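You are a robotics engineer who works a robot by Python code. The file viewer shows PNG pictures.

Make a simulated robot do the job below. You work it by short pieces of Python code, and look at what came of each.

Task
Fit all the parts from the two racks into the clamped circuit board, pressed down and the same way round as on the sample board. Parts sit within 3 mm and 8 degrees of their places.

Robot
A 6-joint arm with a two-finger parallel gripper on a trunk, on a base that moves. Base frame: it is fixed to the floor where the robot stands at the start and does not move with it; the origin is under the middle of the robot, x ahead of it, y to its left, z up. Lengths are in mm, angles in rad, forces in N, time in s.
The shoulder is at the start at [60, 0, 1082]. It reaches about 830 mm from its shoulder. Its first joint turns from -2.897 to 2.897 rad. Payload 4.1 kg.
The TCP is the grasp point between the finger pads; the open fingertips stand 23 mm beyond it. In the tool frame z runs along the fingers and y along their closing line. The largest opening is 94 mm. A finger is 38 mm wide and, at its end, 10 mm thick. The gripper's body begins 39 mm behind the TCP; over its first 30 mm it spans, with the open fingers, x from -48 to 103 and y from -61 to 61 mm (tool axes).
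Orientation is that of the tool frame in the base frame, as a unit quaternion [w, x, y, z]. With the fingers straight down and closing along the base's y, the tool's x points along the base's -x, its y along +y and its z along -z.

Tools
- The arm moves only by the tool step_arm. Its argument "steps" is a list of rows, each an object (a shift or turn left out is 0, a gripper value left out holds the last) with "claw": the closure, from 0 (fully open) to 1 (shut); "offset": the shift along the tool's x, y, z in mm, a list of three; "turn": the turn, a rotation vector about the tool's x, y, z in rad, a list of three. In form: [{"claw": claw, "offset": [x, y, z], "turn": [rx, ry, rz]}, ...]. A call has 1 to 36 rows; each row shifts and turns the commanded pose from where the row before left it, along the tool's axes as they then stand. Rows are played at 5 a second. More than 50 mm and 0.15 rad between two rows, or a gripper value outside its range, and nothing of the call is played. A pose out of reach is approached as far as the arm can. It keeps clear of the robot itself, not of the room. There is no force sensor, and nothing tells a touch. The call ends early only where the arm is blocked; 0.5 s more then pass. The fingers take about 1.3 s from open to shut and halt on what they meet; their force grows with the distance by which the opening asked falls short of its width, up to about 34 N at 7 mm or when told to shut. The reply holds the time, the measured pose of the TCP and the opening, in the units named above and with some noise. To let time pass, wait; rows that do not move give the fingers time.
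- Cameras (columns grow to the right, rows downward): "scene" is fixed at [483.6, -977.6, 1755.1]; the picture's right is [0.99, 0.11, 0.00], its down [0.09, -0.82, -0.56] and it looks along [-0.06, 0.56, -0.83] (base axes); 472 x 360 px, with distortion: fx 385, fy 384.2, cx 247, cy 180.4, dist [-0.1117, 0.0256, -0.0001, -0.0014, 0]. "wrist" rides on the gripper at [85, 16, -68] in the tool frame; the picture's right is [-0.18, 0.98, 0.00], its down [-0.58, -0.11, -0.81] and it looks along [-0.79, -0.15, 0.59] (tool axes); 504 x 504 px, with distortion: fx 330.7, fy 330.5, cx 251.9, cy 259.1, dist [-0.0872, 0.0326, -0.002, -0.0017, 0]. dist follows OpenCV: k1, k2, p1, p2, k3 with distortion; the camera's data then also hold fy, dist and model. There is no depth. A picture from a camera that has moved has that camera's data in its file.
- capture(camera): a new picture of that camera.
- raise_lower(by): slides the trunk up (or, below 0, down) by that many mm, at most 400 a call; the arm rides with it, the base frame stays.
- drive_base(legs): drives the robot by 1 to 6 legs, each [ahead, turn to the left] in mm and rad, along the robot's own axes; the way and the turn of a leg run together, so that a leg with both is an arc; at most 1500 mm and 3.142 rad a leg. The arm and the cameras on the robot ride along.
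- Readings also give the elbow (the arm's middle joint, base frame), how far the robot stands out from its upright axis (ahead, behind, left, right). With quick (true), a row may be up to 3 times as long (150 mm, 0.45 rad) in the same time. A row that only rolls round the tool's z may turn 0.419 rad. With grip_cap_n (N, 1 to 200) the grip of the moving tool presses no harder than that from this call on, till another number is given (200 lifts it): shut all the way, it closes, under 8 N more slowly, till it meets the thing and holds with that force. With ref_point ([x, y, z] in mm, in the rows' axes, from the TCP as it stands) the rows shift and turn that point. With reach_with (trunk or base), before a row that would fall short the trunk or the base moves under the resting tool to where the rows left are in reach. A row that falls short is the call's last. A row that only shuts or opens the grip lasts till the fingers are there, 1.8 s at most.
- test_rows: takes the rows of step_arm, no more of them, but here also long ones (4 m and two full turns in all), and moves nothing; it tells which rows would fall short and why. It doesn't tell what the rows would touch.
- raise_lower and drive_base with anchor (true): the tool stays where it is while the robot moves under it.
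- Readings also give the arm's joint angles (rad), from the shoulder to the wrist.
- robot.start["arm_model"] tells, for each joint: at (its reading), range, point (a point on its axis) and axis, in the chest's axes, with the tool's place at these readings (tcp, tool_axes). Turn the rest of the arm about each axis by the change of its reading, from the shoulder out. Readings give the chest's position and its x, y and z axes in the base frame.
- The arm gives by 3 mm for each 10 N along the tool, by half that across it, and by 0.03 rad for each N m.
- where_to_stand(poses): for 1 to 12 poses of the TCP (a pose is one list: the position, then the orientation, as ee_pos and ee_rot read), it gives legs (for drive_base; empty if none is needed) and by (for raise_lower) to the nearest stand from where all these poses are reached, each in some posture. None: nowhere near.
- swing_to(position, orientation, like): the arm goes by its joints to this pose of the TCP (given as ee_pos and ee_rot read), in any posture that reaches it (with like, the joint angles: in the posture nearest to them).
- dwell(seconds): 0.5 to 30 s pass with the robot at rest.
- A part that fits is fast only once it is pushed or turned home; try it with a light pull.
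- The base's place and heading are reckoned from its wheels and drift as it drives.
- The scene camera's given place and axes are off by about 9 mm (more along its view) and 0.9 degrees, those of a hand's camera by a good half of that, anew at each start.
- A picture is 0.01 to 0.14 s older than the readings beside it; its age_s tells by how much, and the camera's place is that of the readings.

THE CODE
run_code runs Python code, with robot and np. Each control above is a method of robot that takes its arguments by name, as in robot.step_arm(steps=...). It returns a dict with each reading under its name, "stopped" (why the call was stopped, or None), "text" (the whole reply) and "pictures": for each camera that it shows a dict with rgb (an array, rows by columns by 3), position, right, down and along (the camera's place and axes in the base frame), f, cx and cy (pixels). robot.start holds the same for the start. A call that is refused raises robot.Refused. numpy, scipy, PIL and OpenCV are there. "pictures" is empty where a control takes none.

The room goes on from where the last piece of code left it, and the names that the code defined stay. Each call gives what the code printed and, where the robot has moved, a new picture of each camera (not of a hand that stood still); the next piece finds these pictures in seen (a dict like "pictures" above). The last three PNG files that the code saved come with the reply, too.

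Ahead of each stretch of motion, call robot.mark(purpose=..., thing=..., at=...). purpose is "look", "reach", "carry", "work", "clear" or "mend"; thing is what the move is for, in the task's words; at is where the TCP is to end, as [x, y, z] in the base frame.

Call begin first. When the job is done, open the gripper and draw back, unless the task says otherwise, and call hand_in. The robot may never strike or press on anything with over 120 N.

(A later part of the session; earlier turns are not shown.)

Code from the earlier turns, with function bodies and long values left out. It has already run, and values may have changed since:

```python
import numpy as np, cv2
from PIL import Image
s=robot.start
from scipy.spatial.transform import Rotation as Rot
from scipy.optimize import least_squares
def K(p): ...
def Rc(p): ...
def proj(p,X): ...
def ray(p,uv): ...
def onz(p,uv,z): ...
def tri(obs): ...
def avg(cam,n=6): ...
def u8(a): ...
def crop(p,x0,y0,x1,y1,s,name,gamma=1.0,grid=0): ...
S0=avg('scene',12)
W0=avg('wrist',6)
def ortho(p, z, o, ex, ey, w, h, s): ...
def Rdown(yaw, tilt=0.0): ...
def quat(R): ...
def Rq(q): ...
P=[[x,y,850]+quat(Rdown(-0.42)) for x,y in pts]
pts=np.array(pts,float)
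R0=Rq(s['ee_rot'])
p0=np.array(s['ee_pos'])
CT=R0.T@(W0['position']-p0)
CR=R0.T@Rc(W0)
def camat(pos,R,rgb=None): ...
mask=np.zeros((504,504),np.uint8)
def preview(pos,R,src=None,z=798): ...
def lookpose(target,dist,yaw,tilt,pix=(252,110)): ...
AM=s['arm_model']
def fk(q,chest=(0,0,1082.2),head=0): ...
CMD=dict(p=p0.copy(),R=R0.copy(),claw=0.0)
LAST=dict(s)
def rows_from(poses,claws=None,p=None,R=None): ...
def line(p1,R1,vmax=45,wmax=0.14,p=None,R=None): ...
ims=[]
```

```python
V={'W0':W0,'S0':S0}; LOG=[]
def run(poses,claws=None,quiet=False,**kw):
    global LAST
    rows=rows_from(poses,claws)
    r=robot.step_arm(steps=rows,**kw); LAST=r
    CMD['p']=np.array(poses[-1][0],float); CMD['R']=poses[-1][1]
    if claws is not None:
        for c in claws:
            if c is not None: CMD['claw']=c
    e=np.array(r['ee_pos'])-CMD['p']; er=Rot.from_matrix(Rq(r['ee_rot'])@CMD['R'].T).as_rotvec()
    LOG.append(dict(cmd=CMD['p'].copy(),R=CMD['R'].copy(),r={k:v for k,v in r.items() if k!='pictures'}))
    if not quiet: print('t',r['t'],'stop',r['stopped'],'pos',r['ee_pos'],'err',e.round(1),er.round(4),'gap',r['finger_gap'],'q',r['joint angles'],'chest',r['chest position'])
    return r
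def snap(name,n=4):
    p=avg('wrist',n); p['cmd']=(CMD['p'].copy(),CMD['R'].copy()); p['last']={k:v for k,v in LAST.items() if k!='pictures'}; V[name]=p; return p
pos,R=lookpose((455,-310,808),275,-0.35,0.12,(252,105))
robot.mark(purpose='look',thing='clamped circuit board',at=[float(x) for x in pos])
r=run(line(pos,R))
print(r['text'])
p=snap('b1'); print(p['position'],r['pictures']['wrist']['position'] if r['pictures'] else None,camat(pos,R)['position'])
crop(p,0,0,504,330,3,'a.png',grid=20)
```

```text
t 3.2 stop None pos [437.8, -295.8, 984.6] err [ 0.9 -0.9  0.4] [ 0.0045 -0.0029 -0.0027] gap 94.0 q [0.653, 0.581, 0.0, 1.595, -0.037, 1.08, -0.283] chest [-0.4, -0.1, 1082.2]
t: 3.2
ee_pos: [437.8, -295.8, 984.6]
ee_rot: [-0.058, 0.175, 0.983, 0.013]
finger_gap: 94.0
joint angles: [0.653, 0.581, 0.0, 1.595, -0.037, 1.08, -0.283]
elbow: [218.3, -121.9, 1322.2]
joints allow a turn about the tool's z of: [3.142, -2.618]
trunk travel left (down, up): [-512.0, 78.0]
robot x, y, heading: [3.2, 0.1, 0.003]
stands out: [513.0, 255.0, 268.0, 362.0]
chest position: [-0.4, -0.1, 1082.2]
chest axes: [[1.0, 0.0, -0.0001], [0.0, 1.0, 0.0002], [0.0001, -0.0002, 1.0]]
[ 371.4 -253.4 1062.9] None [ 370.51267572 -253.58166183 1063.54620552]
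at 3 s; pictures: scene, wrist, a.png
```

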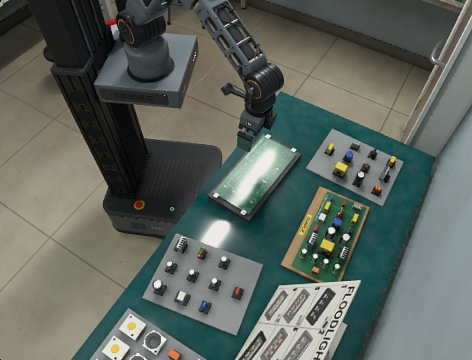

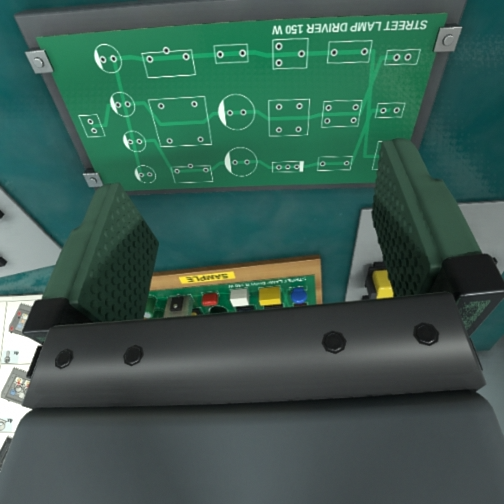

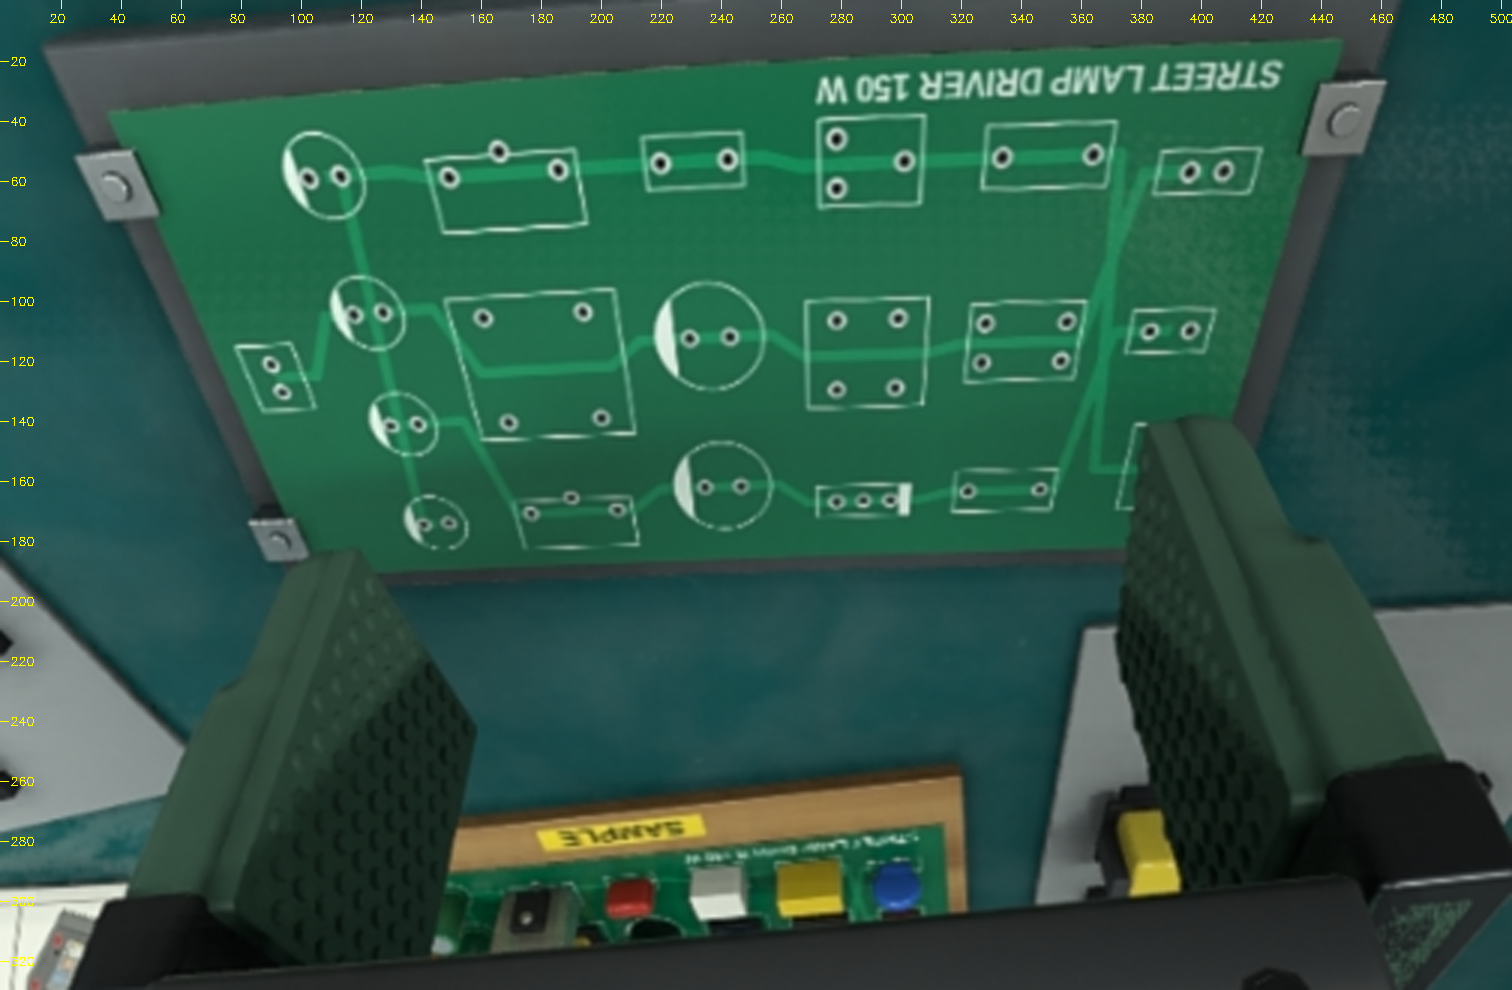

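```python
p=V['b1']
H0=dict(c1=[(102.5,59),(112.7,58)],c2=[(117.3,104.3),(127,103.5)],c3=[(129.7,141.5),(138.7,140.7)],c4=[(140.7,174.3),(149,173.5)],
 org=[(89.8,120.8),(93.3,129.8)],hs1=[(149.3,58.5),(165.7,49.7),(185.5,56)],red=[(219.7,53.8),(242,52.5)],rel=[(278.3,45.7),(278.3,62.3),(301,53)],
 y1=[(333.5,51.8),(363.8,50.8)],var=[(396,56.8),(407.3,56.3)],tr=[(160.5,105.3),(193.8,103.3),(169,140.2),(199.8,138.5)],C1=[(229.3,112.2),(242.8,111.7)],
 blu=[(278.3,106),(298.8,105.3),(278.3,129.2),(297.8,128.5)],tor=[(328,107),(355,106.5),(326.5,120),(353,119.5)],fus=[(382.7,109.7),(396,109.3)],
 hs2=[(176.5,170.5),(189.8,165.2),(205,169.2)],C2=[(234.5,161.7),(246.3,161.3)],br=[(278.3,166.5),(287.2,166.2),(296.2,166)],y2=[(322,163),(346,162.5)])
def ringfit(p,uv,z,rad=3.6):
    # centre of a light ring with dark hole, on a rectified patch
    X=onz(p,uv,z)[0]; s=8
    for it in range(3):
        o=ortho(p,z,X,(1,0),(0,1),14,14,s); g=o[...,0]
        n=g.shape[0]; yy,xx=np.mgrid[:n,:n]; xx=(xx-n/2)/s; yy=(yy-n/2)/s
        m=np.hypot(xx,yy)<rad
        def res(a):
            r=np.hypot(xx[m]-a[0],yy[m]-a[1]); return a[2]+a[3]*np.exp(-.5*((r-a[4])/a[5])**2)-g[m]
        f=least_squares(res,[0,0,40,120,2.0,0.6],loss='soft_l1',f_scale=15); X=X+[f.x[0],f.x[1],0]
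    return proj(p,X)[0],f.x,np.sqrt(np.mean(f.fun**2))
OB={'b1':{}}
for k,l in H0.items():
    for i,uv in enumerate(l):
        q,a,e=ringfit(p,uv,808); OB['b1'][k+'.%d'%i]=q
        print(k,i,q.round(2),a[2:].round(1),round(e,1),onz(p,q,808)[0].round(1))
for a,b in [((268,136),(446,40)),((293.5,149.5),None),((215.3,194.7),(37.5,61.5)),((243,212),(92.5,179.5))]:
    if b: print(tri([(S0,a),(p,b)]))
print('rack corner',tri([(W0,(4.5,232)),(p,(361,208.5))]), tri([(S0,(305.7,167.5)),(p,(361,208.5))]))
o=ortho(p,808,(450,-310),(-0.47,-0.883),(-0.883,0.47),330,170,4.4); Image.fromarray(u8(o)).save('a.png')
```

```text
c1 0 [101.26  59.05] [-265.5  424.9    1.9    2.2] 52.8 [ 374.1 -383.7  808. ]
c1 1 [113.02  58.26] [ 32.9 134.1   1.7   0.6] 9.9 [ 378.1 -376.2  808. ]
c2 0 [116.22 104.55] [-138.7  281.     1.9    2.2] 52.1 [ 402.6 -398.8  808. ]
c2 1 [127.17 103.73] [ 34.9 110.8   1.7   0.6] 8.8 [ 406.6 -391.   808. ]
c3 0 [120.37 141.89] [ 92.2 137.4   4.7   1.2] 29.6 [ 426.6 -419.4  808. ]
c3 1 [138.87 140.96] [ 34.5 114.6   1.7   0.7] 8.0 [ 434.2 -405.3  808. ]
c4 0 [119.65 176.13] [37.3 59.3 15.7  1. ] 34.8 [ 450.3 -445.3  808. ]
c4 1 [149.15 173.85] [29.1 76.6  1.6  0.8] 5.1 [ 462.5 -420.1  808. ]
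org 0 [ 89.93 121.13] [ 38.3 125.9   1.7   0.6] 9.8 [ 400.7 -427.3  808. ]
org 1 [ 93.6  130.19] [ 37.  117.9   1.7   0.7] 11.9 [ 407.6 -430.9  808. ]
hs1 0 [149.28  58.71] [ 32.9 135.1   1.8   0.6] 9.5 [ 391.9 -354.3  808. ]
hs1 1 [165.82  50.04] [ 31.4 140.8   1.8   0.6] 19.6 [ 393.8 -340.7  808. ]
hs1 2 [185.61  56.16] [ 32.6 142.4   1.7   0.6] 10.2 [ 403.9 -331.4  808. ]
red 0 [219.7  54. ] [ 26.1 145.2   1.7   0.6] 15.3 [ 415.  -310.2  808. ]
red 1 [242.18  52.72] [ 28.3 145.6   1.7   0.6] 16.9 [ 422.3 -296.3  808. ]
rel 0 [278.39  45.9 ] [ 27.4 141.5   1.8   0.6] 10.0 [ 431.1 -272.8  808. ]
rel 1 [278.44  62.38] [ 32.5 135.5   1.8   0.6] 14.6 [ 440.3 -277.6  808. ]
rel 2 [301.06  53.3 ] [ 29.6 127.1   1.7   0.6] 9.1 [ 442.9 -261.4  808. ]
y1 0 [333.64  52.07] [ 31.6 123.5   1.7   0.5] 9.8 [ 453.3 -241.5  808. ]
y1 1 [364.    51.14] [ 32.5 119.2   1.8   0.6] 11.1 [ 463. -223.  808.]
var 0 [396.2  56.9] [ 36.8 114.8   1.8   0.6] 9.1 [ 477.4 -204.4  808. ]
var 1 [407.47  56.61] [ 33.8 112.9   1.7   0.6] 6.9 [ 481.1 -197.5  808. ]
tr 0 [160.65 105.56] [ 32.7 113.3   1.8   0.6] 7.0 [ 421.3 -369.7  808. ]
tr 1 [193.9  103.56] [ 31.2 127.5   1.7   0.6] 7.0 [ 433.3 -346.7  808. ]
tr 2 [169.13 140.43] [ 32.4 104.5   1.8   0.7] 6.2 [ 447.  -383.1  808. ]
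tr 3 [200.02 138.87] [32.  97.3  1.8  0.7] 5.6 [ 459.1 -360.1  808. ]
C1 0 [229.46 112.4 ] [ 34.2 105.9   1.8   0.6] 8.5 [ 452.9 -327.1  808. ]
C1 1 [242.89 111.83] [ 32.3 106.5   1.8   0.6] 5.6 [ 457.8 -317.8  808. ]
blu 0 [278.53 106.39] [ 32.2 118.7   1.8   0.6] 7.7 [ 467.9 -292.   808. ]
blu 1 [298.95 105.67] [ 32.3 121.2   1.8   0.6] 6.9 [ 475.1 -278.2  808. ]
blu 2 [278.46 129.43] [ 29.9 109.5   1.7   0.7] 7.1 [ 484.3 -300.7  808. ]
blu 3 [298.   128.84] [ 30.7 108.6   1.8   0.7] 7.6 [ 491.6 -286.9  808. ]
tor 0 [328.04 107.36] [ 35.5 111.8   1.8   0.6] 10.2 [ 487.3 -259.4  808. ]
tor 1 [355.17 106.73] [ 32.3 106.6   1.8   0.6] 7.9 [ 497. -241.  808.]
tor 2 [326.77 120.48] [32.1 94.3  1.8  0.6] 8.8 [ 496.5 -264.2  808. ]
tor 3 [353.14 119.78] [ 32.1 114.6   1.7   0.6] 9.7 [ 506.2 -245.8  808. ]
fus 0 [382.86 110.07] [ 27.5 113.    1.7   0.6] 9.7 [ 510. -223.  808.]
fus 1 [396.22 109.76] [ 29.9 107.5   1.8   0.6] 8.2 [ 514.8 -213.7  808. ]
hs2 0 [176.58 170.62] [35.6 78.6  1.7  0.7] 9.2 [ 472.7 -396.5  808. ]
hs2 1 [189.95 165.46] [34.  78.9  1.7  0.7] 7.4 [ 474.6 -382.9  808. ]
hs2 2 [205.37 169.47] [39.7 73.   1.8  0.7] 10.8 [ 484.8 -373.6  808. ]
C2 0 [234.55 161.94] [31.  81.2  1.7  0.7] 7.6 [ 491.5 -347.2  808. ]
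C2 1 [246.51 161.58] [29.5 80.1  1.8  0.7] 6.9 [ 496.4 -338.1  808. ]
br 0 [278.42 166.84] [28.5 89.7  1.8  0.8] 7.4 [ 514.8 -316.6  808. ]
br 1 [287.33 166.49] [31.2 84.8  1.7  0.7] 12.5 [ 518.3 -309.7  808. ]
br 2 [297.48 166.29] [-32.7 159.2   1.9   1.8] 44.0 [ 522.5 -301.9  808. ]
y2 0 [322.13 163.35] [35.3 81.5  1.8  0.7] 9.4 [ 530.4 -282.1  808. ]
y2 1 [346.12 162.7 ] [33.  83.9  1.7  0.7] 8.7 [ 540.1 -263.6  808. ]
(array([ 463.29539469, -187.31367394,  842.25057077]), [array([ 1.4, -1.3]), array([-9. , -4.8])])
(array([ 340.33771003, -414.38329186,  825.89794495]), [array([4.1, 0.4]), array([-17.9, -15.6])])
(array([ 424.05726727, -457.74261889,  825.0715416 ]), [array([ 4. , -0.6]), array([-11.8,  -8.4])])
rack corner (array([ 607.59698889, -268.43678585,  795.24112862]), [array([-0.1, -0.3]), array([0.2, 0.6])]) (array([ 587.14327452, -271.14383084,  810.00453829]), [array([ 1.4, -1.5]), array([-5.7, -3.3])])
at 3 s; pictures: a.png
```

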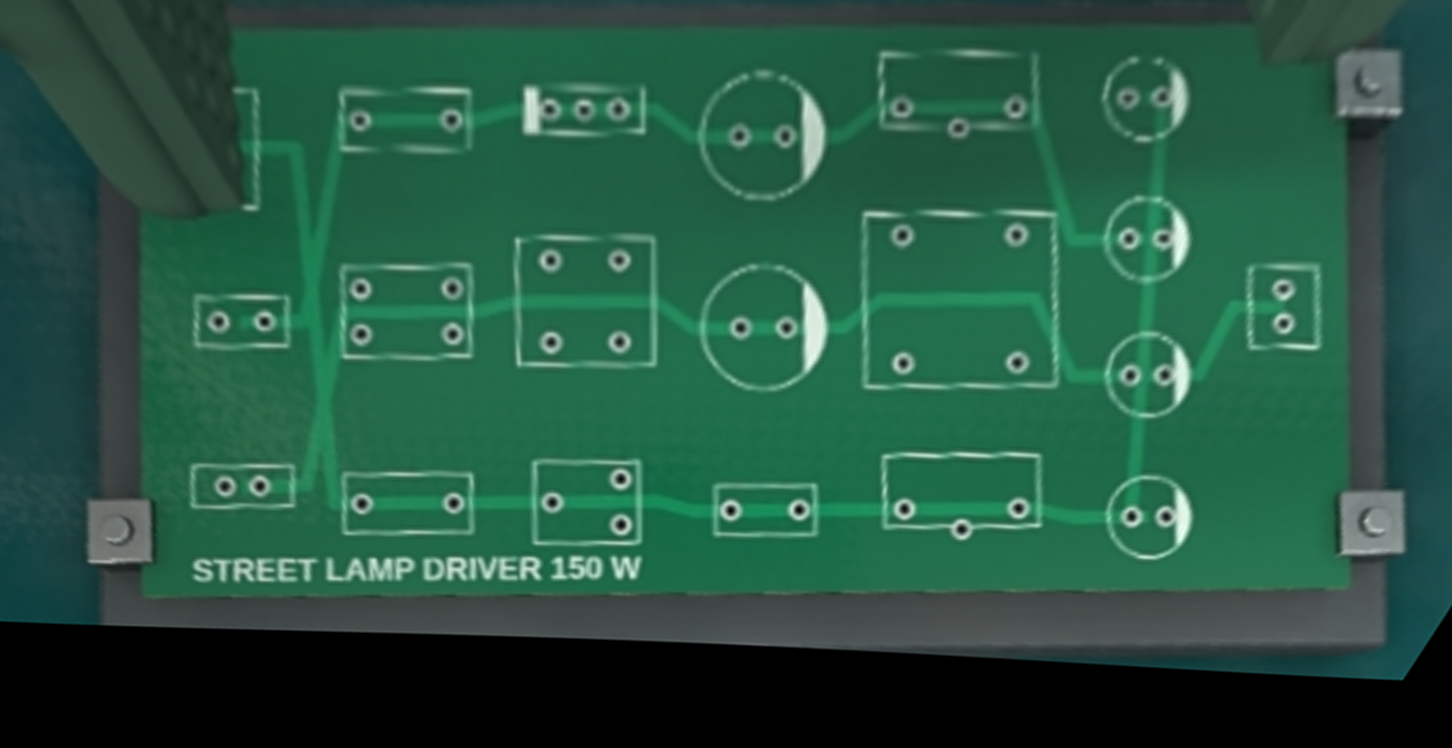

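```python
def moved(p,dt,dr):
    q=dict(p); M=Rot.from_rotvec(dr).as_matrix()@Rc(p); q['position']=p['position']+dt; q['right'],q['down'],q['along']=M.T; return q
b1=V['b1']
corr=[dict(S0=(280.3,90.7),W0=(153.5,150.5)),dict(S0=(305.7,167.5),W0=(4.5,232),b1=(361,208.5)),dict(S0=(368.8,207),W0=(24.5,292)),
 dict(S0=(319.7,186),b1=(319.5,257.5)),dict(S0=(268,136.3),b1=(448.5,40)),dict(S0=(215.3,194.7),b1=(37.5,61.5)),dict(S0=(243,212),b1=(92.5,179.5)),dict(S0=(208,196),b1=(14.5,15))]
def res(x):
    cams={'S0':moved(S0,x[:3],x[3:6]),'W0':moved(W0,x[6:9],x[9:12]),'b1':moved(b1,x[6:9],x[9:12])}
    r=[x[:3]/6,x[3:6]/.01,x[6:9]/3,x[9:12]/.005]
    for i,c in enumerate(corr):
        for k,uv in c.items(): r.append((proj(cams[k],x[12+3*i:15+3*i])[0]-uv)/0.7)
    return np.concatenate(r)
x0=np.r_[np.zeros(12),np.concatenate([tri([(V[k],uv) for k,uv in c.items()])[0] for c in corr])]
f=least_squares(res,x0,loss='soft_l1'); print(f.x[:12].round(3)); print(f.x[12:].reshape(-1,3).round(1)); print(f.fun[12:].round(1))
S1=moved(S0,f.x[:3],f.x[3:6])
RA=dict(y1=(329,151),grey=(354.5,146),blu=(347.5,157.5),br=(372,155),y2=(391,163),tr=(339.5,171),fus=(365,168),C=(357.5,181),hs=(384.5,177),org=(376.5,191))
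RB=dict(hs=(181,247),tor=(202,255),c1=(224.5,264),c2=(171,268),c3=(193,276),c4=(215,285),red=(238,294),C=(160,289),rel=(182.5,298.5),var=(205,307))
PA={k:onz(S1,uv,808)[0] for k,uv in RA.items()}; PB={k:onz(S1,uv,808)[0] for k,uv in RB.items()}
print({k:v[:2].round() for k,v in PA.items()}); print({k:v[:2].round() for k,v in PB.items()})
PBo={k:np.mean([onz(b1,uv,816)[0] for uv in l],0) for k,l in H0.items()}; print({k:v[:2].round() for k,v in PBo.items()})
far=np.array([v[:2] for v in list(PA.values())+list(PB.values())]); near=np.array([v[:2] for v in PBo.values()])
for x in range(200,320,15):
    print(x,[ '%d/%d'%(np.hypot(*(near-[x,y]).T).min(),np.hypot(*(far-[x,y]).T).max()) for y in range(-60,-200,-15)])
```

```text
[ 4.832e+00  2.400e-01  5.580e-01 -2.000e-03 -1.800e-02  1.000e-03
 -9.910e-01 -6.000e-02 -1.390e-01  1.000e-03  0.000e+00 -3.000e-03]
[[ 504.1   67.9  789.4]
 [ 605.3 -268.8  795.4]
 [ 795.2 -387.2  797.7]
 [ 649.1 -333.1  798.5]
 [ 480.3 -173.2  815. ]
 [ 350.2 -415.6  821.1]
 [ 434.8 -460.4  819.4]
 [ 324.1 -413.4  806.1]]
[-0.6  0.2  0.1  0.2 -0.2  0.4 -0.1 -0.   0.2  0.   0.3 -0.2 -0.2 -0.2
 -0.1  0.1  0.   0.   0.4 -0.3 -0.1 -0.1  0.6  0.1 -0.1 -0.1  0.5 -0.1
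 -0.1 -0.1 -1.2 -0.2  0.1  0.1]
{'y1': array([ 676., -203.]), 'grey': array([ 759., -171.]), 'blu': array([ 734., -221.]), 'br': array([ 813., -200.]), 'y2': array([ 872., -224.]), 'tr': array([ 708., -277.]), 'fus': array([ 788., -255.]), 'C': array([ 762., -307.]), 'hs': array([ 847., -281.]), 'org': array([ 818., -336.])}
{'hs': array([ 283., -581.]), 'tor': array([ 342., -596.]), 'c1': array([ 404., -614.]), 'c2': array([ 269., -642.]), 'c3': array([ 329., -656.]), 'c4': array([ 389., -672.]), 'red': array([ 449., -688.]), 'C': array([ 253., -701.]), 'rel': array([ 314., -717.]), 'var': array([ 373., -731.])}
{'c1': array([ 376., -376.]), 'c2': array([ 404., -390.]), 'c3': array([ 430., -404.]), 'c4': array([ 458., -418.]), 'org': array([ 403., -423.]), 'hs1': array([ 396., -339.]), 'red': array([ 417., -302.]), 'rel': array([ 436., -270.]), 'y1': array([ 455., -233.]), 'var': array([ 476., -203.]), 'tr': array([ 438., -361.]), 'C1': array([ 453., -320.]), 'blu': array([ 476., -288.]), 'tor': array([ 493., -253.]), 'fus': array([ 508., -220.]), 'hs2': array([ 474., -380.]), 'C2': array([ 490., -340.]), 'br': array([ 513., -308.]), 'y2': array([ 530., -272.])}
200 ['308/692', '300/688', '292/685', '285/682', '279/680', '271/678', '264/676', '256/674', '248/673', '241/672']
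215 ['295/689', '287/674', '279/670', '272/668', '265/665', '258/663', '251/661', '243/659', '235/658', '228/657']
230 ['283/685', '275/671', '266/656', '259/653', '251/650', '245/648', '238/646', '231/645', '223/643', '215/642']
245 ['271/682', '262/668', '254/653', '246/638', '238/635', '231/633', '225/631', '217/630', '210/628', '202/627']
260 ['258/680', '250/665', '241/650', '233/635', '225/621', '218/618', '212/616', '204/615', '197/613', '189/613']
275 ['246/677', '237/663', '230/648', '221/633', '212/618', '205/603', '198/601', '192/600', '184/598', '177/598']
290 ['234/675', '225/660', '217/646', '208/631', '200/616', '192/601', '184/587', '178/585', '171/583', '164/583']
305 ['222/674', '213/659', '204/644', '196/629', '187/614', '179/599', '171/584', '164/570', '158/569', '150/568']
at 3 s; pictures: none, as the robot has not moved
```

```python
crop(S0,90,120,240,250,7,'a.png',gamma=0.6,grid=10)
for z in (150,180,210,240):
    print(z,[onz(S1,uv,z)[0,:2].round() for uv in [(222,155),(221.5,165),(180,141.5),(103.5,203),(108,190),(140,220),(165,222.5),(139,204.5),(172,208.5)]])
ims=[]
pos=CMD['p']+[215,0,0]
ims.append(preview(pos,CMD['R'],S1))
for a in [((770,-255,808),260,-0.35,0.0,(252,115)),((673,-480,820),240,-0.3,0.0,(252,120))]:
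    pos,R=lookpose(*a); print(pos.round(),camat(pos,R)['position'].round()); ims.append(preview(pos,R,S1))
Image.fromarray(np.hstack(ims)).save('b.png')
# poster
print(tri([(S1,(279,285)),(V['b1'],(0,296))]))
for uv in [(279,285),(360,280),(346,324),(258,322)]:
    print(uv,[onz(S1,uv,z)[0].round() for z in (797,900,1000)])
```

```text
150 [array([244., 234.]), array([252., 169.]), array([  6., 296.]), array([-283., -128.]), array([-285.,  -53.]), array([ -81., -196.]), array([  40., -193.]), array([-108., -114.]), array([  56., -115.])]
180 [array([249., 211.]), array([256., 148.]), array([ 15., 272.]), array([-269., -144.]), array([-270.,  -70.]), array([ -70., -210.]), array([  48., -208.]), array([ -97., -130.]), array([  64., -131.])]
210 [array([254., 189.]), array([261., 127.]), array([ 24., 249.]), array([-254., -160.]), array([-256.,  -88.]), array([ -59., -225.]), array([  56., -222.]), array([ -86., -146.]), array([  72., -147.])]
240 [array([258., 166.]), array([265., 105.]), array([ 33., 225.]), array([-240., -176.]), array([-241., -105.]), array([ -49., -239.]), array([  65., -237.]), array([ -74., -162.]), array([  80., -163.])]
[ 733. -233.  964.] [ 658. -189. 1033.]
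[ 642. -464.  957.] [ 565. -423. 1026.]
(array([ 514.63666289, -672.78722781,  843.50377565]), [array([-13.4,   1.5]), array([25.2, 14.7])])
(279, 285) [array([ 550., -649.,  797.]), array([ 543., -685.,  900.]), array([ 537., -719., 1000.])]
(360, 280) [array([ 760., -613.,  797.]), array([ 731., -652.,  900.]), array([ 702., -690., 1000.])]
(346, 324) [array([ 722., -730.,  797.]), array([ 696., -757.,  900.]), array([ 672., -783., 1000.])]
(258, 322) [array([ 506., -749.,  797.]), array([ 504., -773.,  900.]), array([ 502., -797., 1000.])]
at 3 s; pictures: a.png, b.png
```

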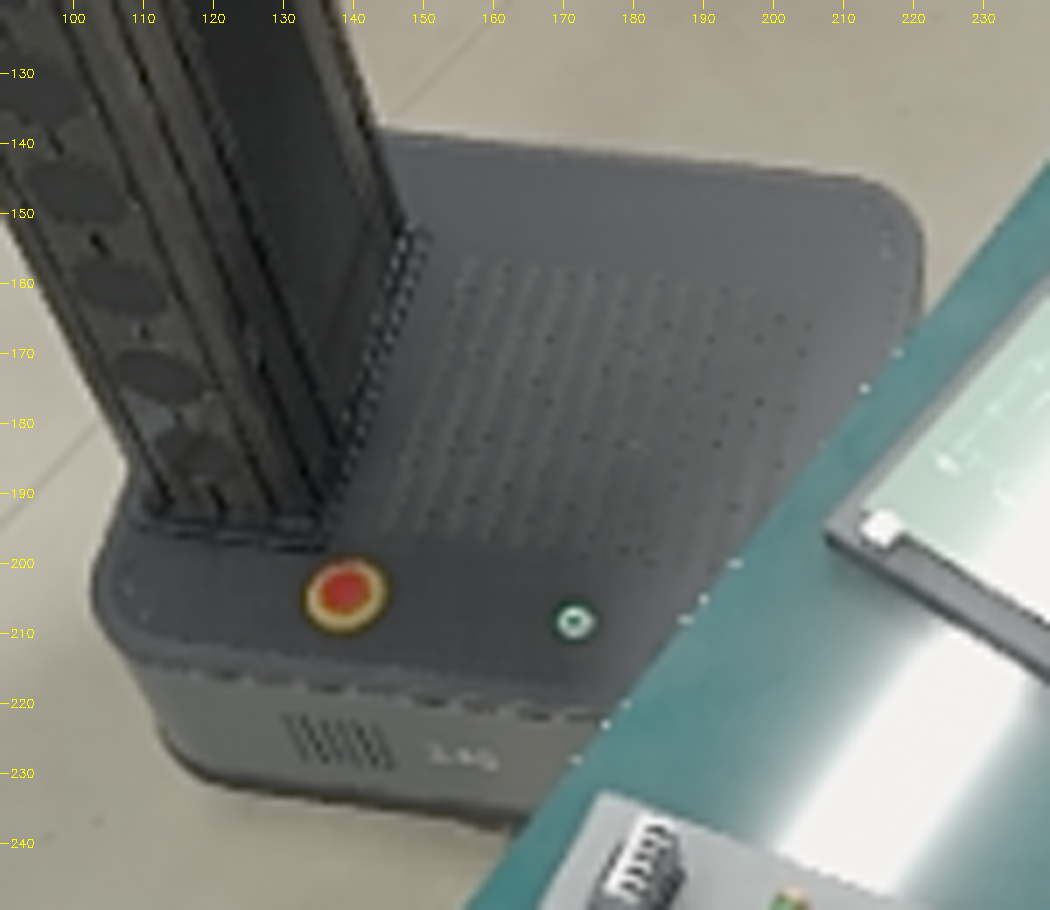

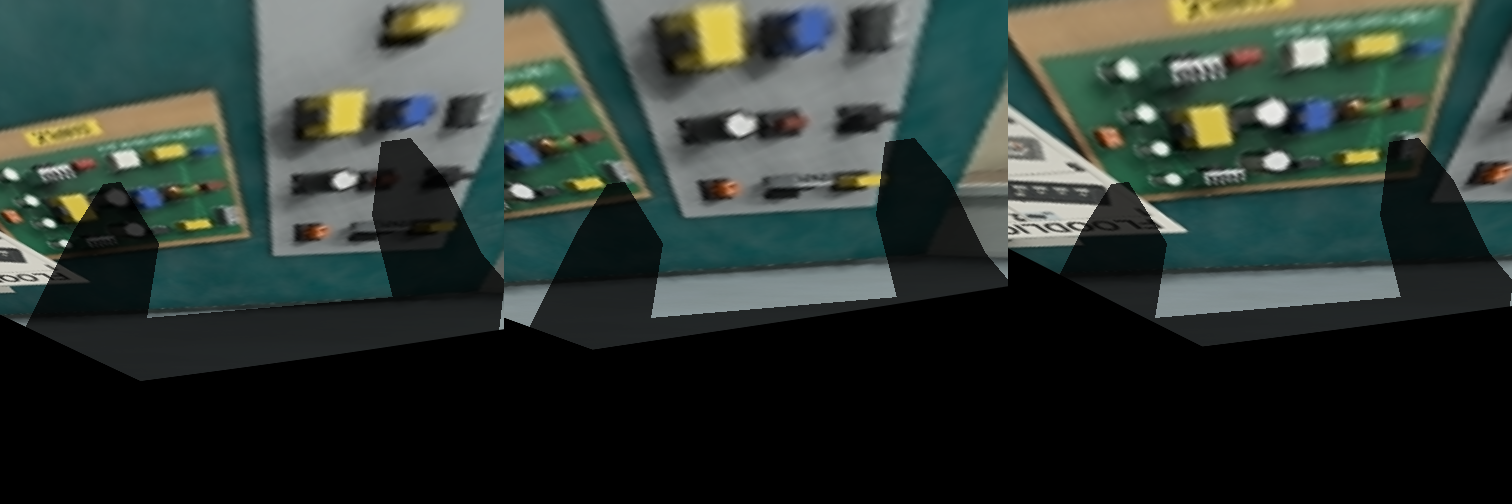

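```python
def Rz(a): return Rot.from_euler('z',a).as_matrix()
def arc(d,th,c=(0,0,0)):
    if abs(th)<1e-6: dx,dy=d,0
    else: dx,dy=d/th*np.sin(th),d/th*(1-np.cos(th))
    return (c[0]+dx*np.cos(c[2])-dy*np.sin(c[2]),c[1]+dx*np.sin(c[2])+dy*np.cos(c[2]),c[2]+th)
def teststand(c,pt,yaw,zs=(930,845),tilt=0):
    H=Rz(-c[2]); R=H@Rdown(yaw,tilt)
    mid=(np.array([430,-250,1000.]),Rdown(-0.4))
    poses=[(H@np.array([pt[0]-c[0],pt[1]-c[1],z]),R) for z in zs]
    return robot.test_rows(steps=rows_from(poses))['text'][:170]
print([onz(S1,uv,z)[0].round() for z in (920,940) for uv in [(95,84),(181,92),(197,37)]])
cA=arc(222,-0.15); print(cA)
uY=-0.49
for k in ('y1','tr','hs1','org','fus'):
    for yaw in (uY+np.pi/2,uY-np.pi/2):
        print(k,round(yaw,2),teststand(cA,PBo[k],yaw))
for k in ('y2','hs','org'):
    for yaw in (uY+np.pi/2,uY-np.pi/2):
        print('rack',k,round(yaw,2),teststand(cA,PA[k],yaw,(920,835)))
```

```text
[array([ -85., -114.,  920.]), array([ 198., -119.,  920.]), array([193., 165., 920.]), array([ -71., -135.,  940.]), array([ 205., -139.,  940.]), array([200., 137., 940.])]
(np.float64(221.16843606092684), np.float64(-16.61880465465748), -0.15)
y1 1.08 every row is in reach
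y1 -2.06 every row is in reach
tr 1.08 every row is in reach
tr -2.06 every row is in reach
hs1 1.08 every row is in reach
hs1 -2.06 every row is in reach
org 1.08 every row is in reach
org -2.06 every row is in reach
fus 1.08 every row is in reach
fus -2.06 every row is in reach
rack y2 1.08 every row is in reach
rack y2 -2.06 every row is in reach
rack hs 1.08 every row is in reach
rack hs -2.06 every row is in reach
rack org 1.08 every row is in reach
rack org -2.06 every row is in reach
at 3 s; pictures: scene, wrist
```

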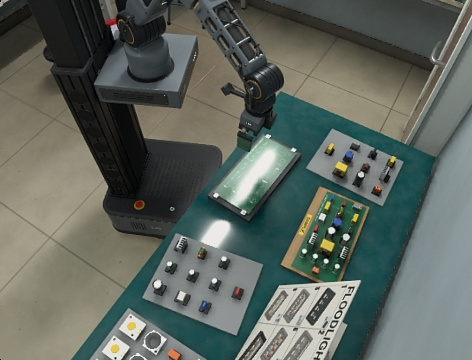

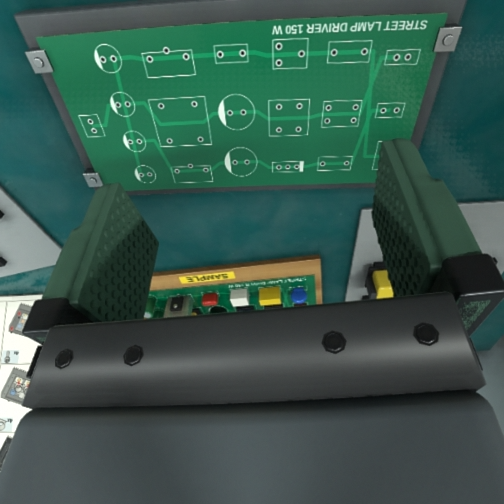

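```python
def drive(legs,**kw):
    global LAST
    c0=np.array(LAST['chest position']); A0=np.array(LAST['chest axes']).T
    r=robot.drive_base(legs=legs,**kw); LAST=r
    c1=np.array(r['chest position']); A1=np.array(r['chest axes']).T
    h=np.arctan2(A1[1,0],A1[0,0])-np.arctan2(A0[1,0],A0[0,0])
    if not kw.get('anchor'):
        CMD['p']=c1+Rz(h)@(CMD['p']-c0); CMD['R']=Rz(h)@CMD['R']
    print(r['text']); print('cmd',CMD['p'].round(1),np.round(quat(CMD['R']),3))
    return r
c=arc(220,-0.18); at=Rz(c[2])@CMD['p']+[c[0],c[1],0]
robot.mark(purpose='reach',thing='parts on the far rack',at=[float(x) for x in at])
r=drive([[220,-0.18]])
p=snap('s1'); crop(p,0,0,504,330,3,'a.png',grid=20)
```

```text
t: 5.0
ee_pos: [596.0, -387.4, 986.4]
ee_rot: [-0.057, 0.26, 0.964, 0.016]
finger_gap: 94.0
joint angles: [0.653, 0.581, 0.0, 1.597, -0.037, 1.077, -0.283]
elbow: [415.9, -177.4, 1324.3]
trunk travel left (down, up): [-512.0, 78.0]
robot x, y, heading: [218.6, -17.2, -0.184]
stands out: [511.0, 255.0, 268.0, 362.0]
chest position: [219.6, -17.5, 1081.7]
chest axes: [[0.984, -0.178, 0.0009], [0.178, 0.984, 0.0], [-0.0009, 0.0002, 1.0]]
cmd [ 597.5 -385.4  983.7] [-0.058  0.261  0.963  0.016]
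at 5 s; pictures: scene, wrist, a.png
```

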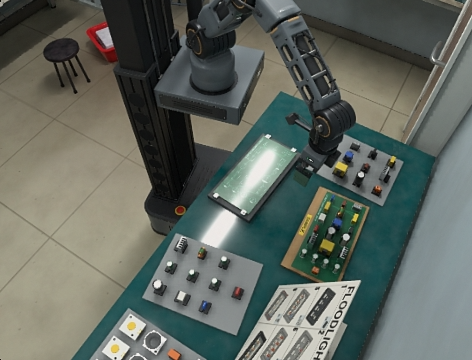

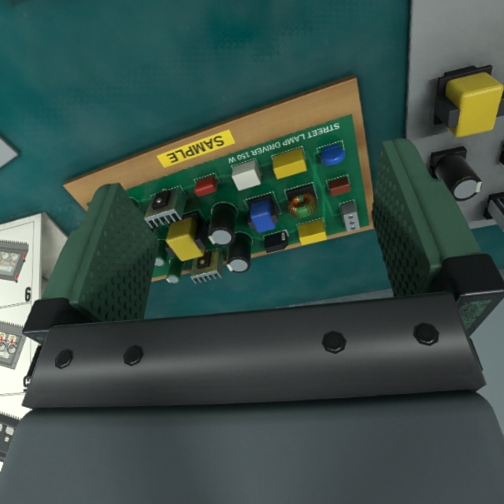

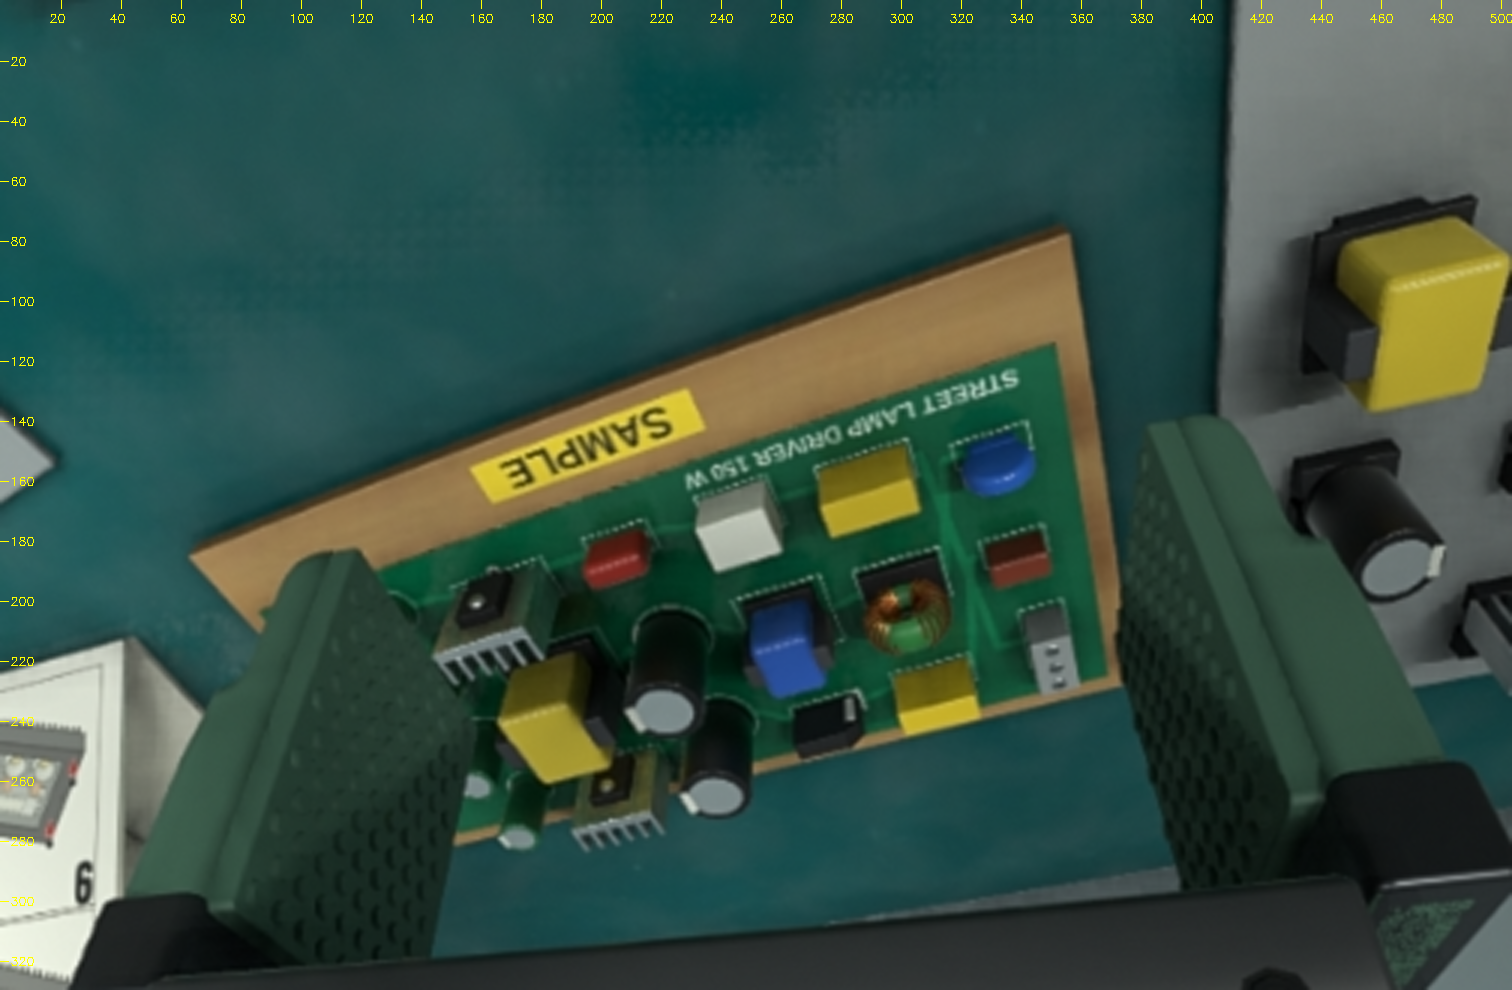

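```python
crop(V['s1'],130,130,380,300,6,'a.png',gamma=0.7,grid=20)
crop(S0,290,235,350,285,16,'b.png',gamma=0.8)
ims=[]
for a in [((645,-525,820),175,-1.2,0.1,(252,125)),((660,-500,820),200,-1.7,0.15,(252,120)),((640,-545,820),170,-0.6,0.1,(252,125))]:
    pos,R=lookpose(*a); print(pos.round(),camat(pos,R)['position'].round()); ims.append(preview(pos,R,S1,z=815))
    print(robot.test_rows(steps=rows_from(line(pos,R)))['text'][:200])
Image.fromarray(np.hstack(ims)).save('c.png')
print(tri([(S1,(279,285)),(V['s1'],(42.5,212.5))]))
```

```text
[ 647. -528.  900.] [ 634. -450.  978.]
every row is in reach
[ 663. -501.  923.] [ 688. -430. 1005.]
every row is in reach
[ 645. -548.  895.] [ 590. -491.  973.]
every row is in reach
(array([ 551.69563413, -649.9259192 ,  798.96979793]), [array([0.8, 0.1]), array([-1.8, -1.2])])
at 5 s; pictures: scene, wrist, a.png, b.png, c.png
```

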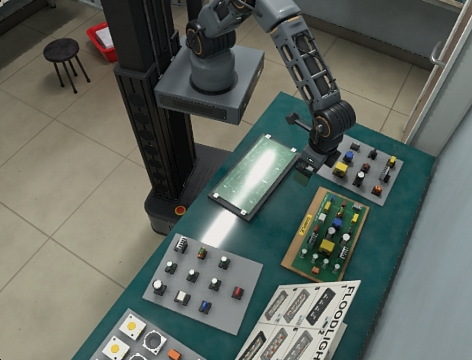

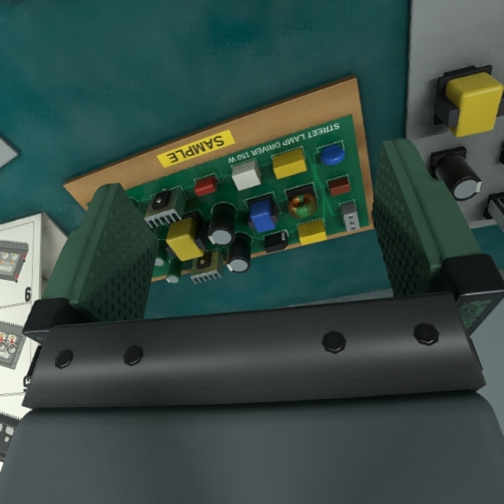

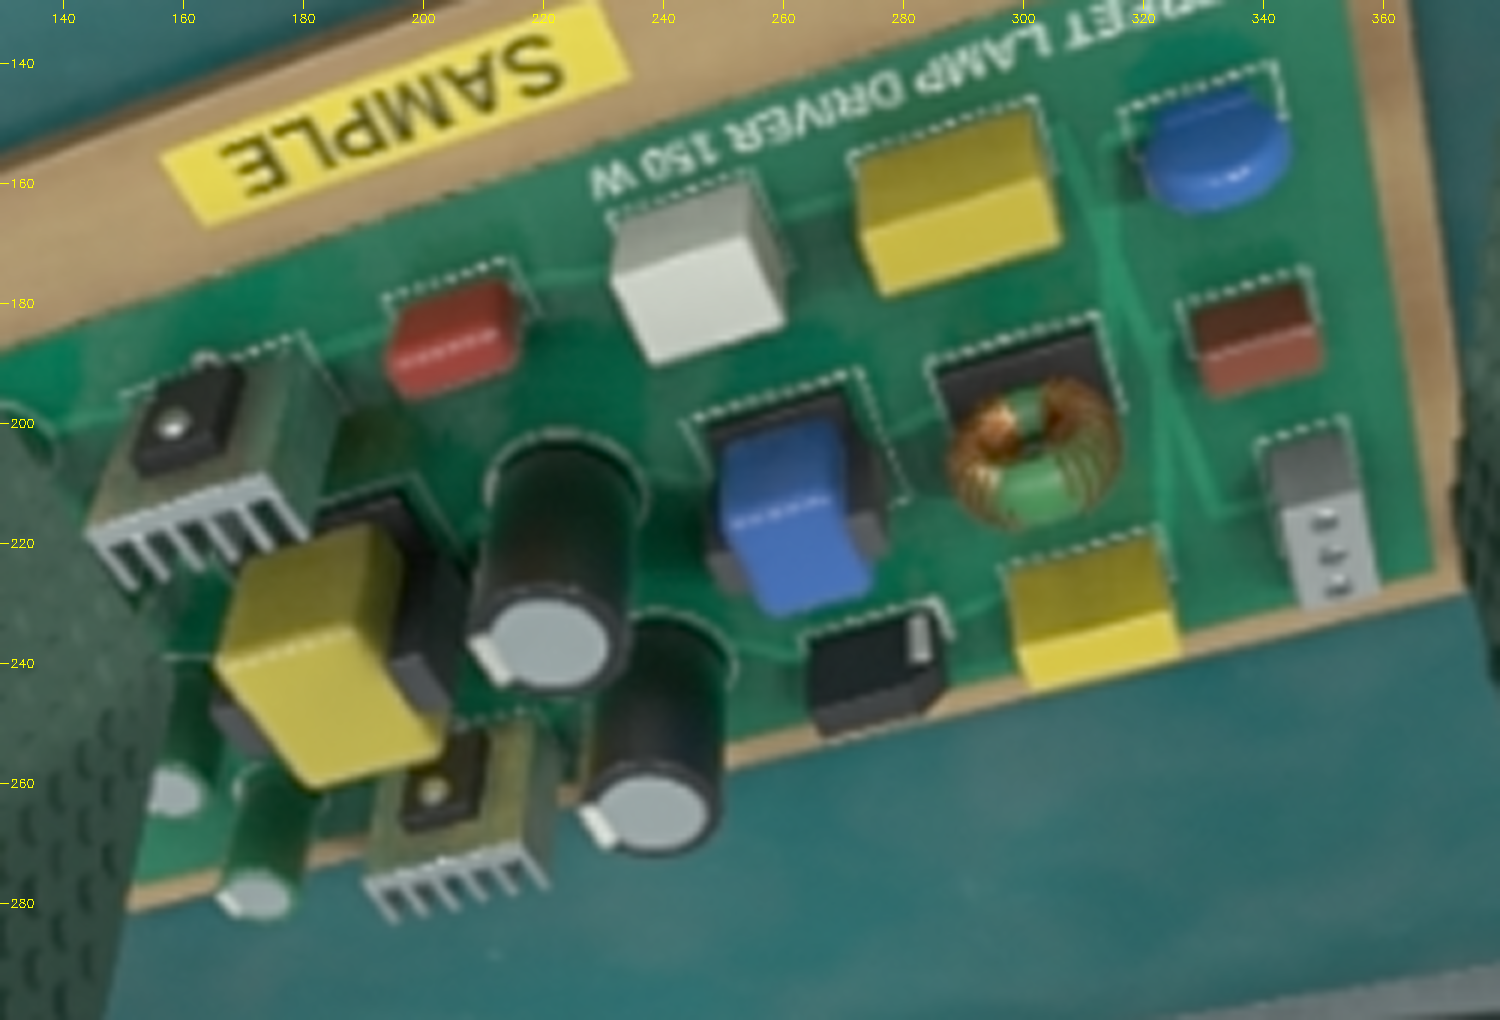

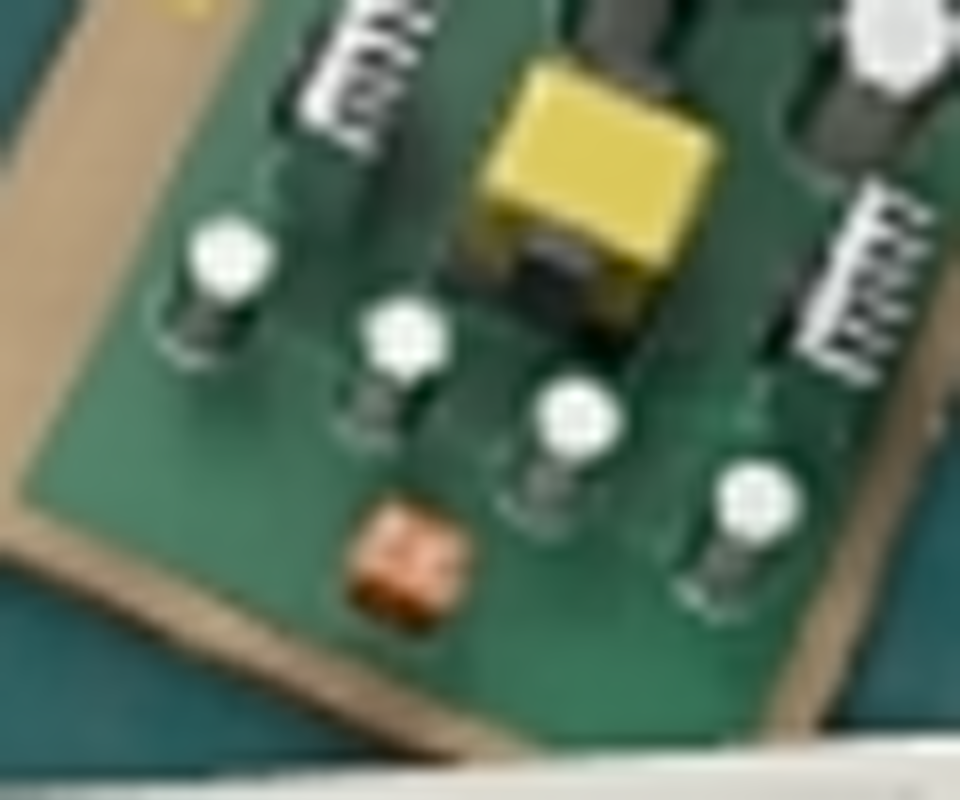

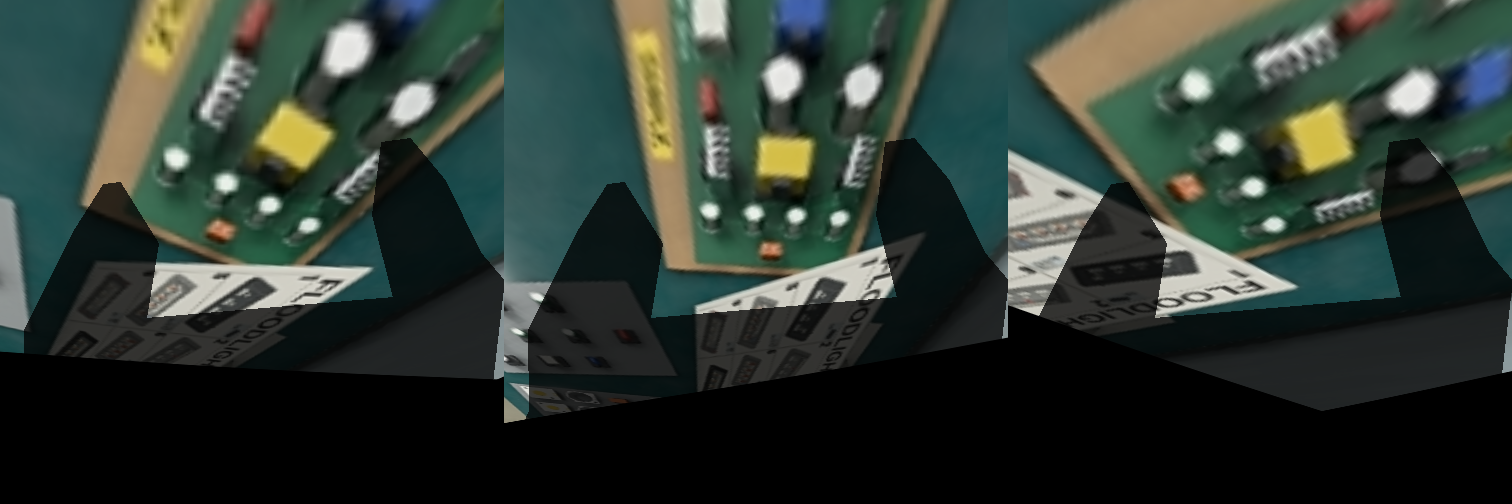

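```python
pos,R=lookpose((662,-485,820),205,-1.45,0.1,(252,105)); print(pos)
robot.mark(purpose='look',thing='sample board',at=[float(x) for x in pos])
r=run(line(pos,R))
p=snap('s2'); print(p['position'],camat(pos,R)['position'],Rot.from_matrix(Rc(p)@Rc(camat(pos,R)).T).as_rotvec().round(4))
crop(p,60,0,460,300,3.8,'a.png',gamma=0.75,grid=20)
```

```text
[ 663.98713309 -485.50929219  931.20034475]
t 6.8 stop None pos [663.5, -487.7, 931.5] err [-0.5 -2.2  0.3] [0.0047 0.0027 0.0011] gap 94.0 q [0.707, 1.056, 0.0, 0.911, 0.058, 1.265, 0.545] chest [220.1, -17.5, 1081.7]
[ 671.3 -407.9 1008.9] [ 670.45632832 -406.02609111 1008.98839178] [ 0.006   0.0012 -0.0002]
at 7 s; pictures: scene, wrist, a.png
```

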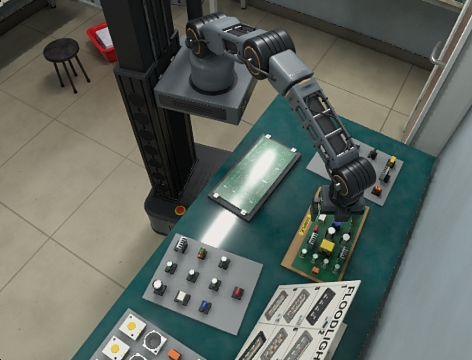

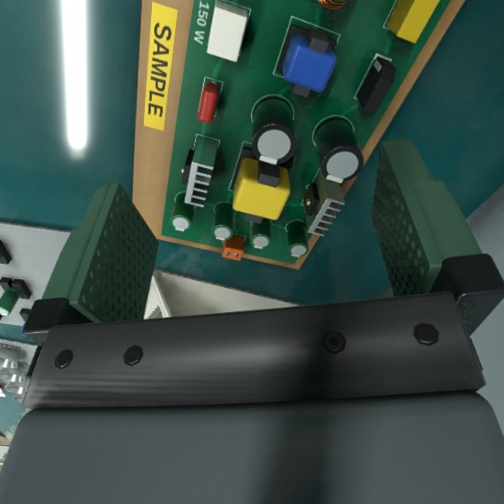

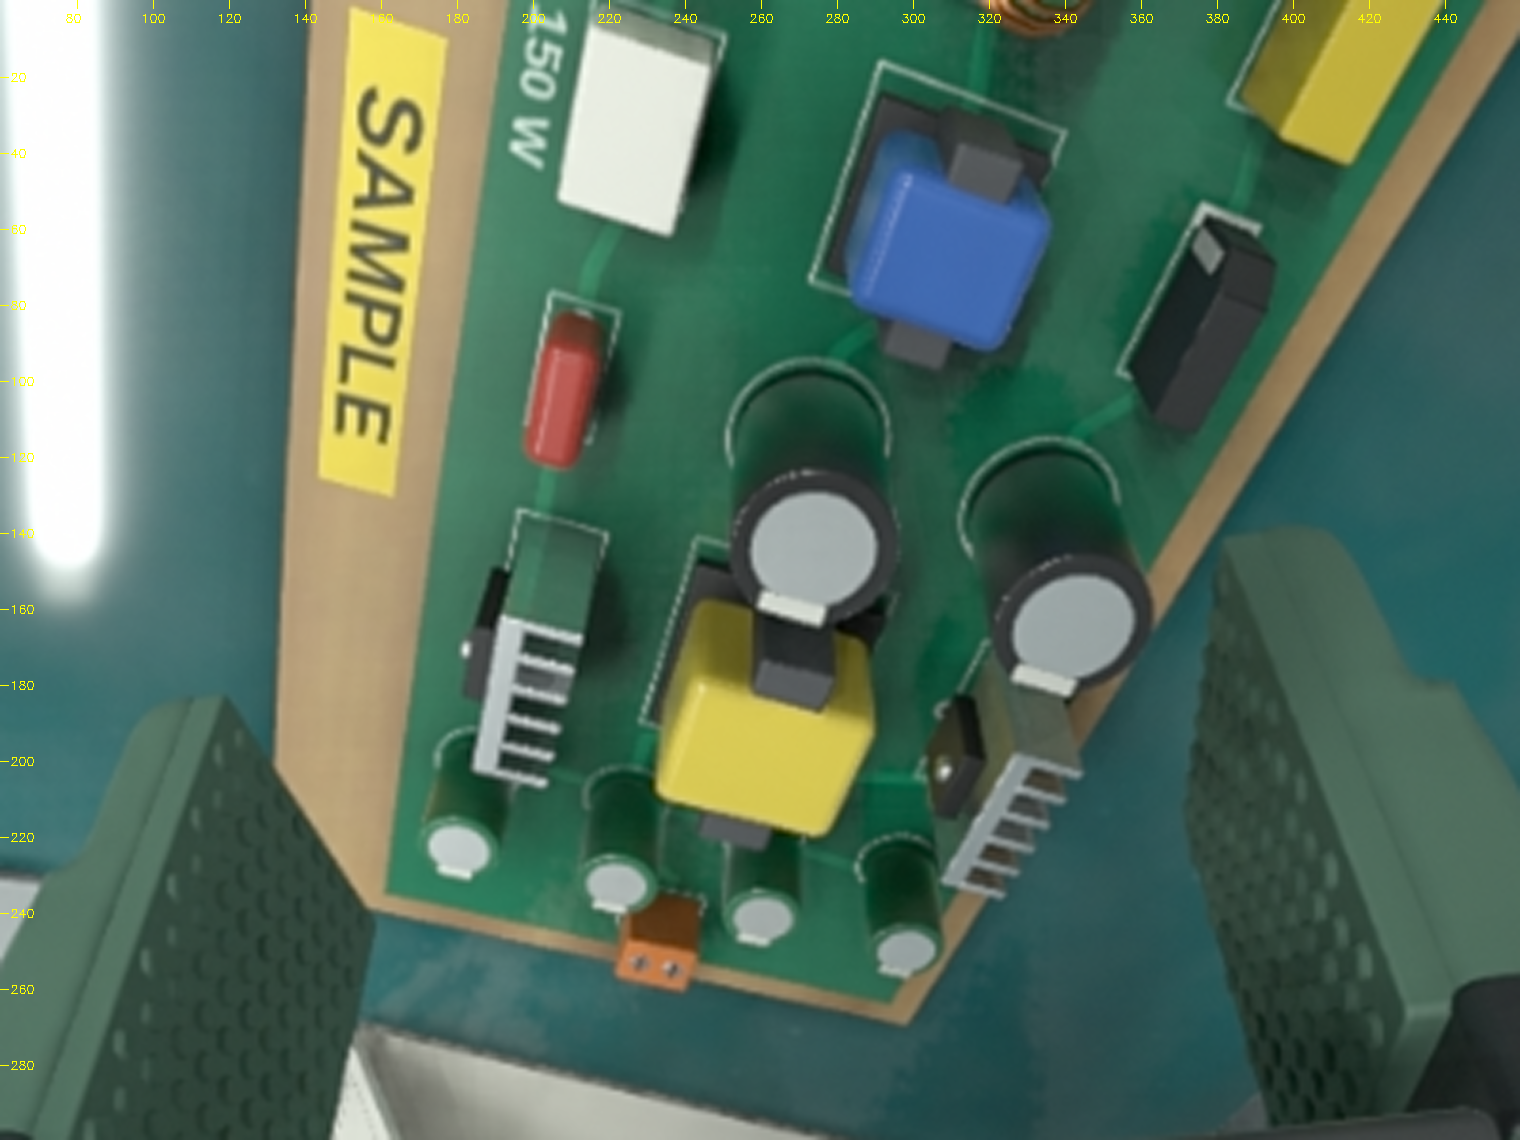

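```python
ims=[]
for a in [((770,-255,810),245,-1.85,0.0,(252,105)),((775,-255,810),235,-1.8,0.08,(252,110)),((780,-255,810),260,-1.6,0.0,(252,100))]:
    pos,R=lookpose(*a); print(pos.round(),camat(pos,R)['position'].round()); ims.append(preview(pos,R,S1,z=805))
    print(robot.test_rows(steps=rows_from(line(pos,R)))['text'][:200])
Image.fromarray(np.hstack(ims)).save('c.png')
```

```text
[ 783. -229.  956.] [ 822. -151. 1026.]
every row is in reach
[ 784. -240.  947.] [ 817. -167. 1024.]
every row is in reach
[ 787. -222.  971.] [ 806. -137. 1040.]
every row is in reach
at 7 s; pictures: scene, wrist, c.png
```

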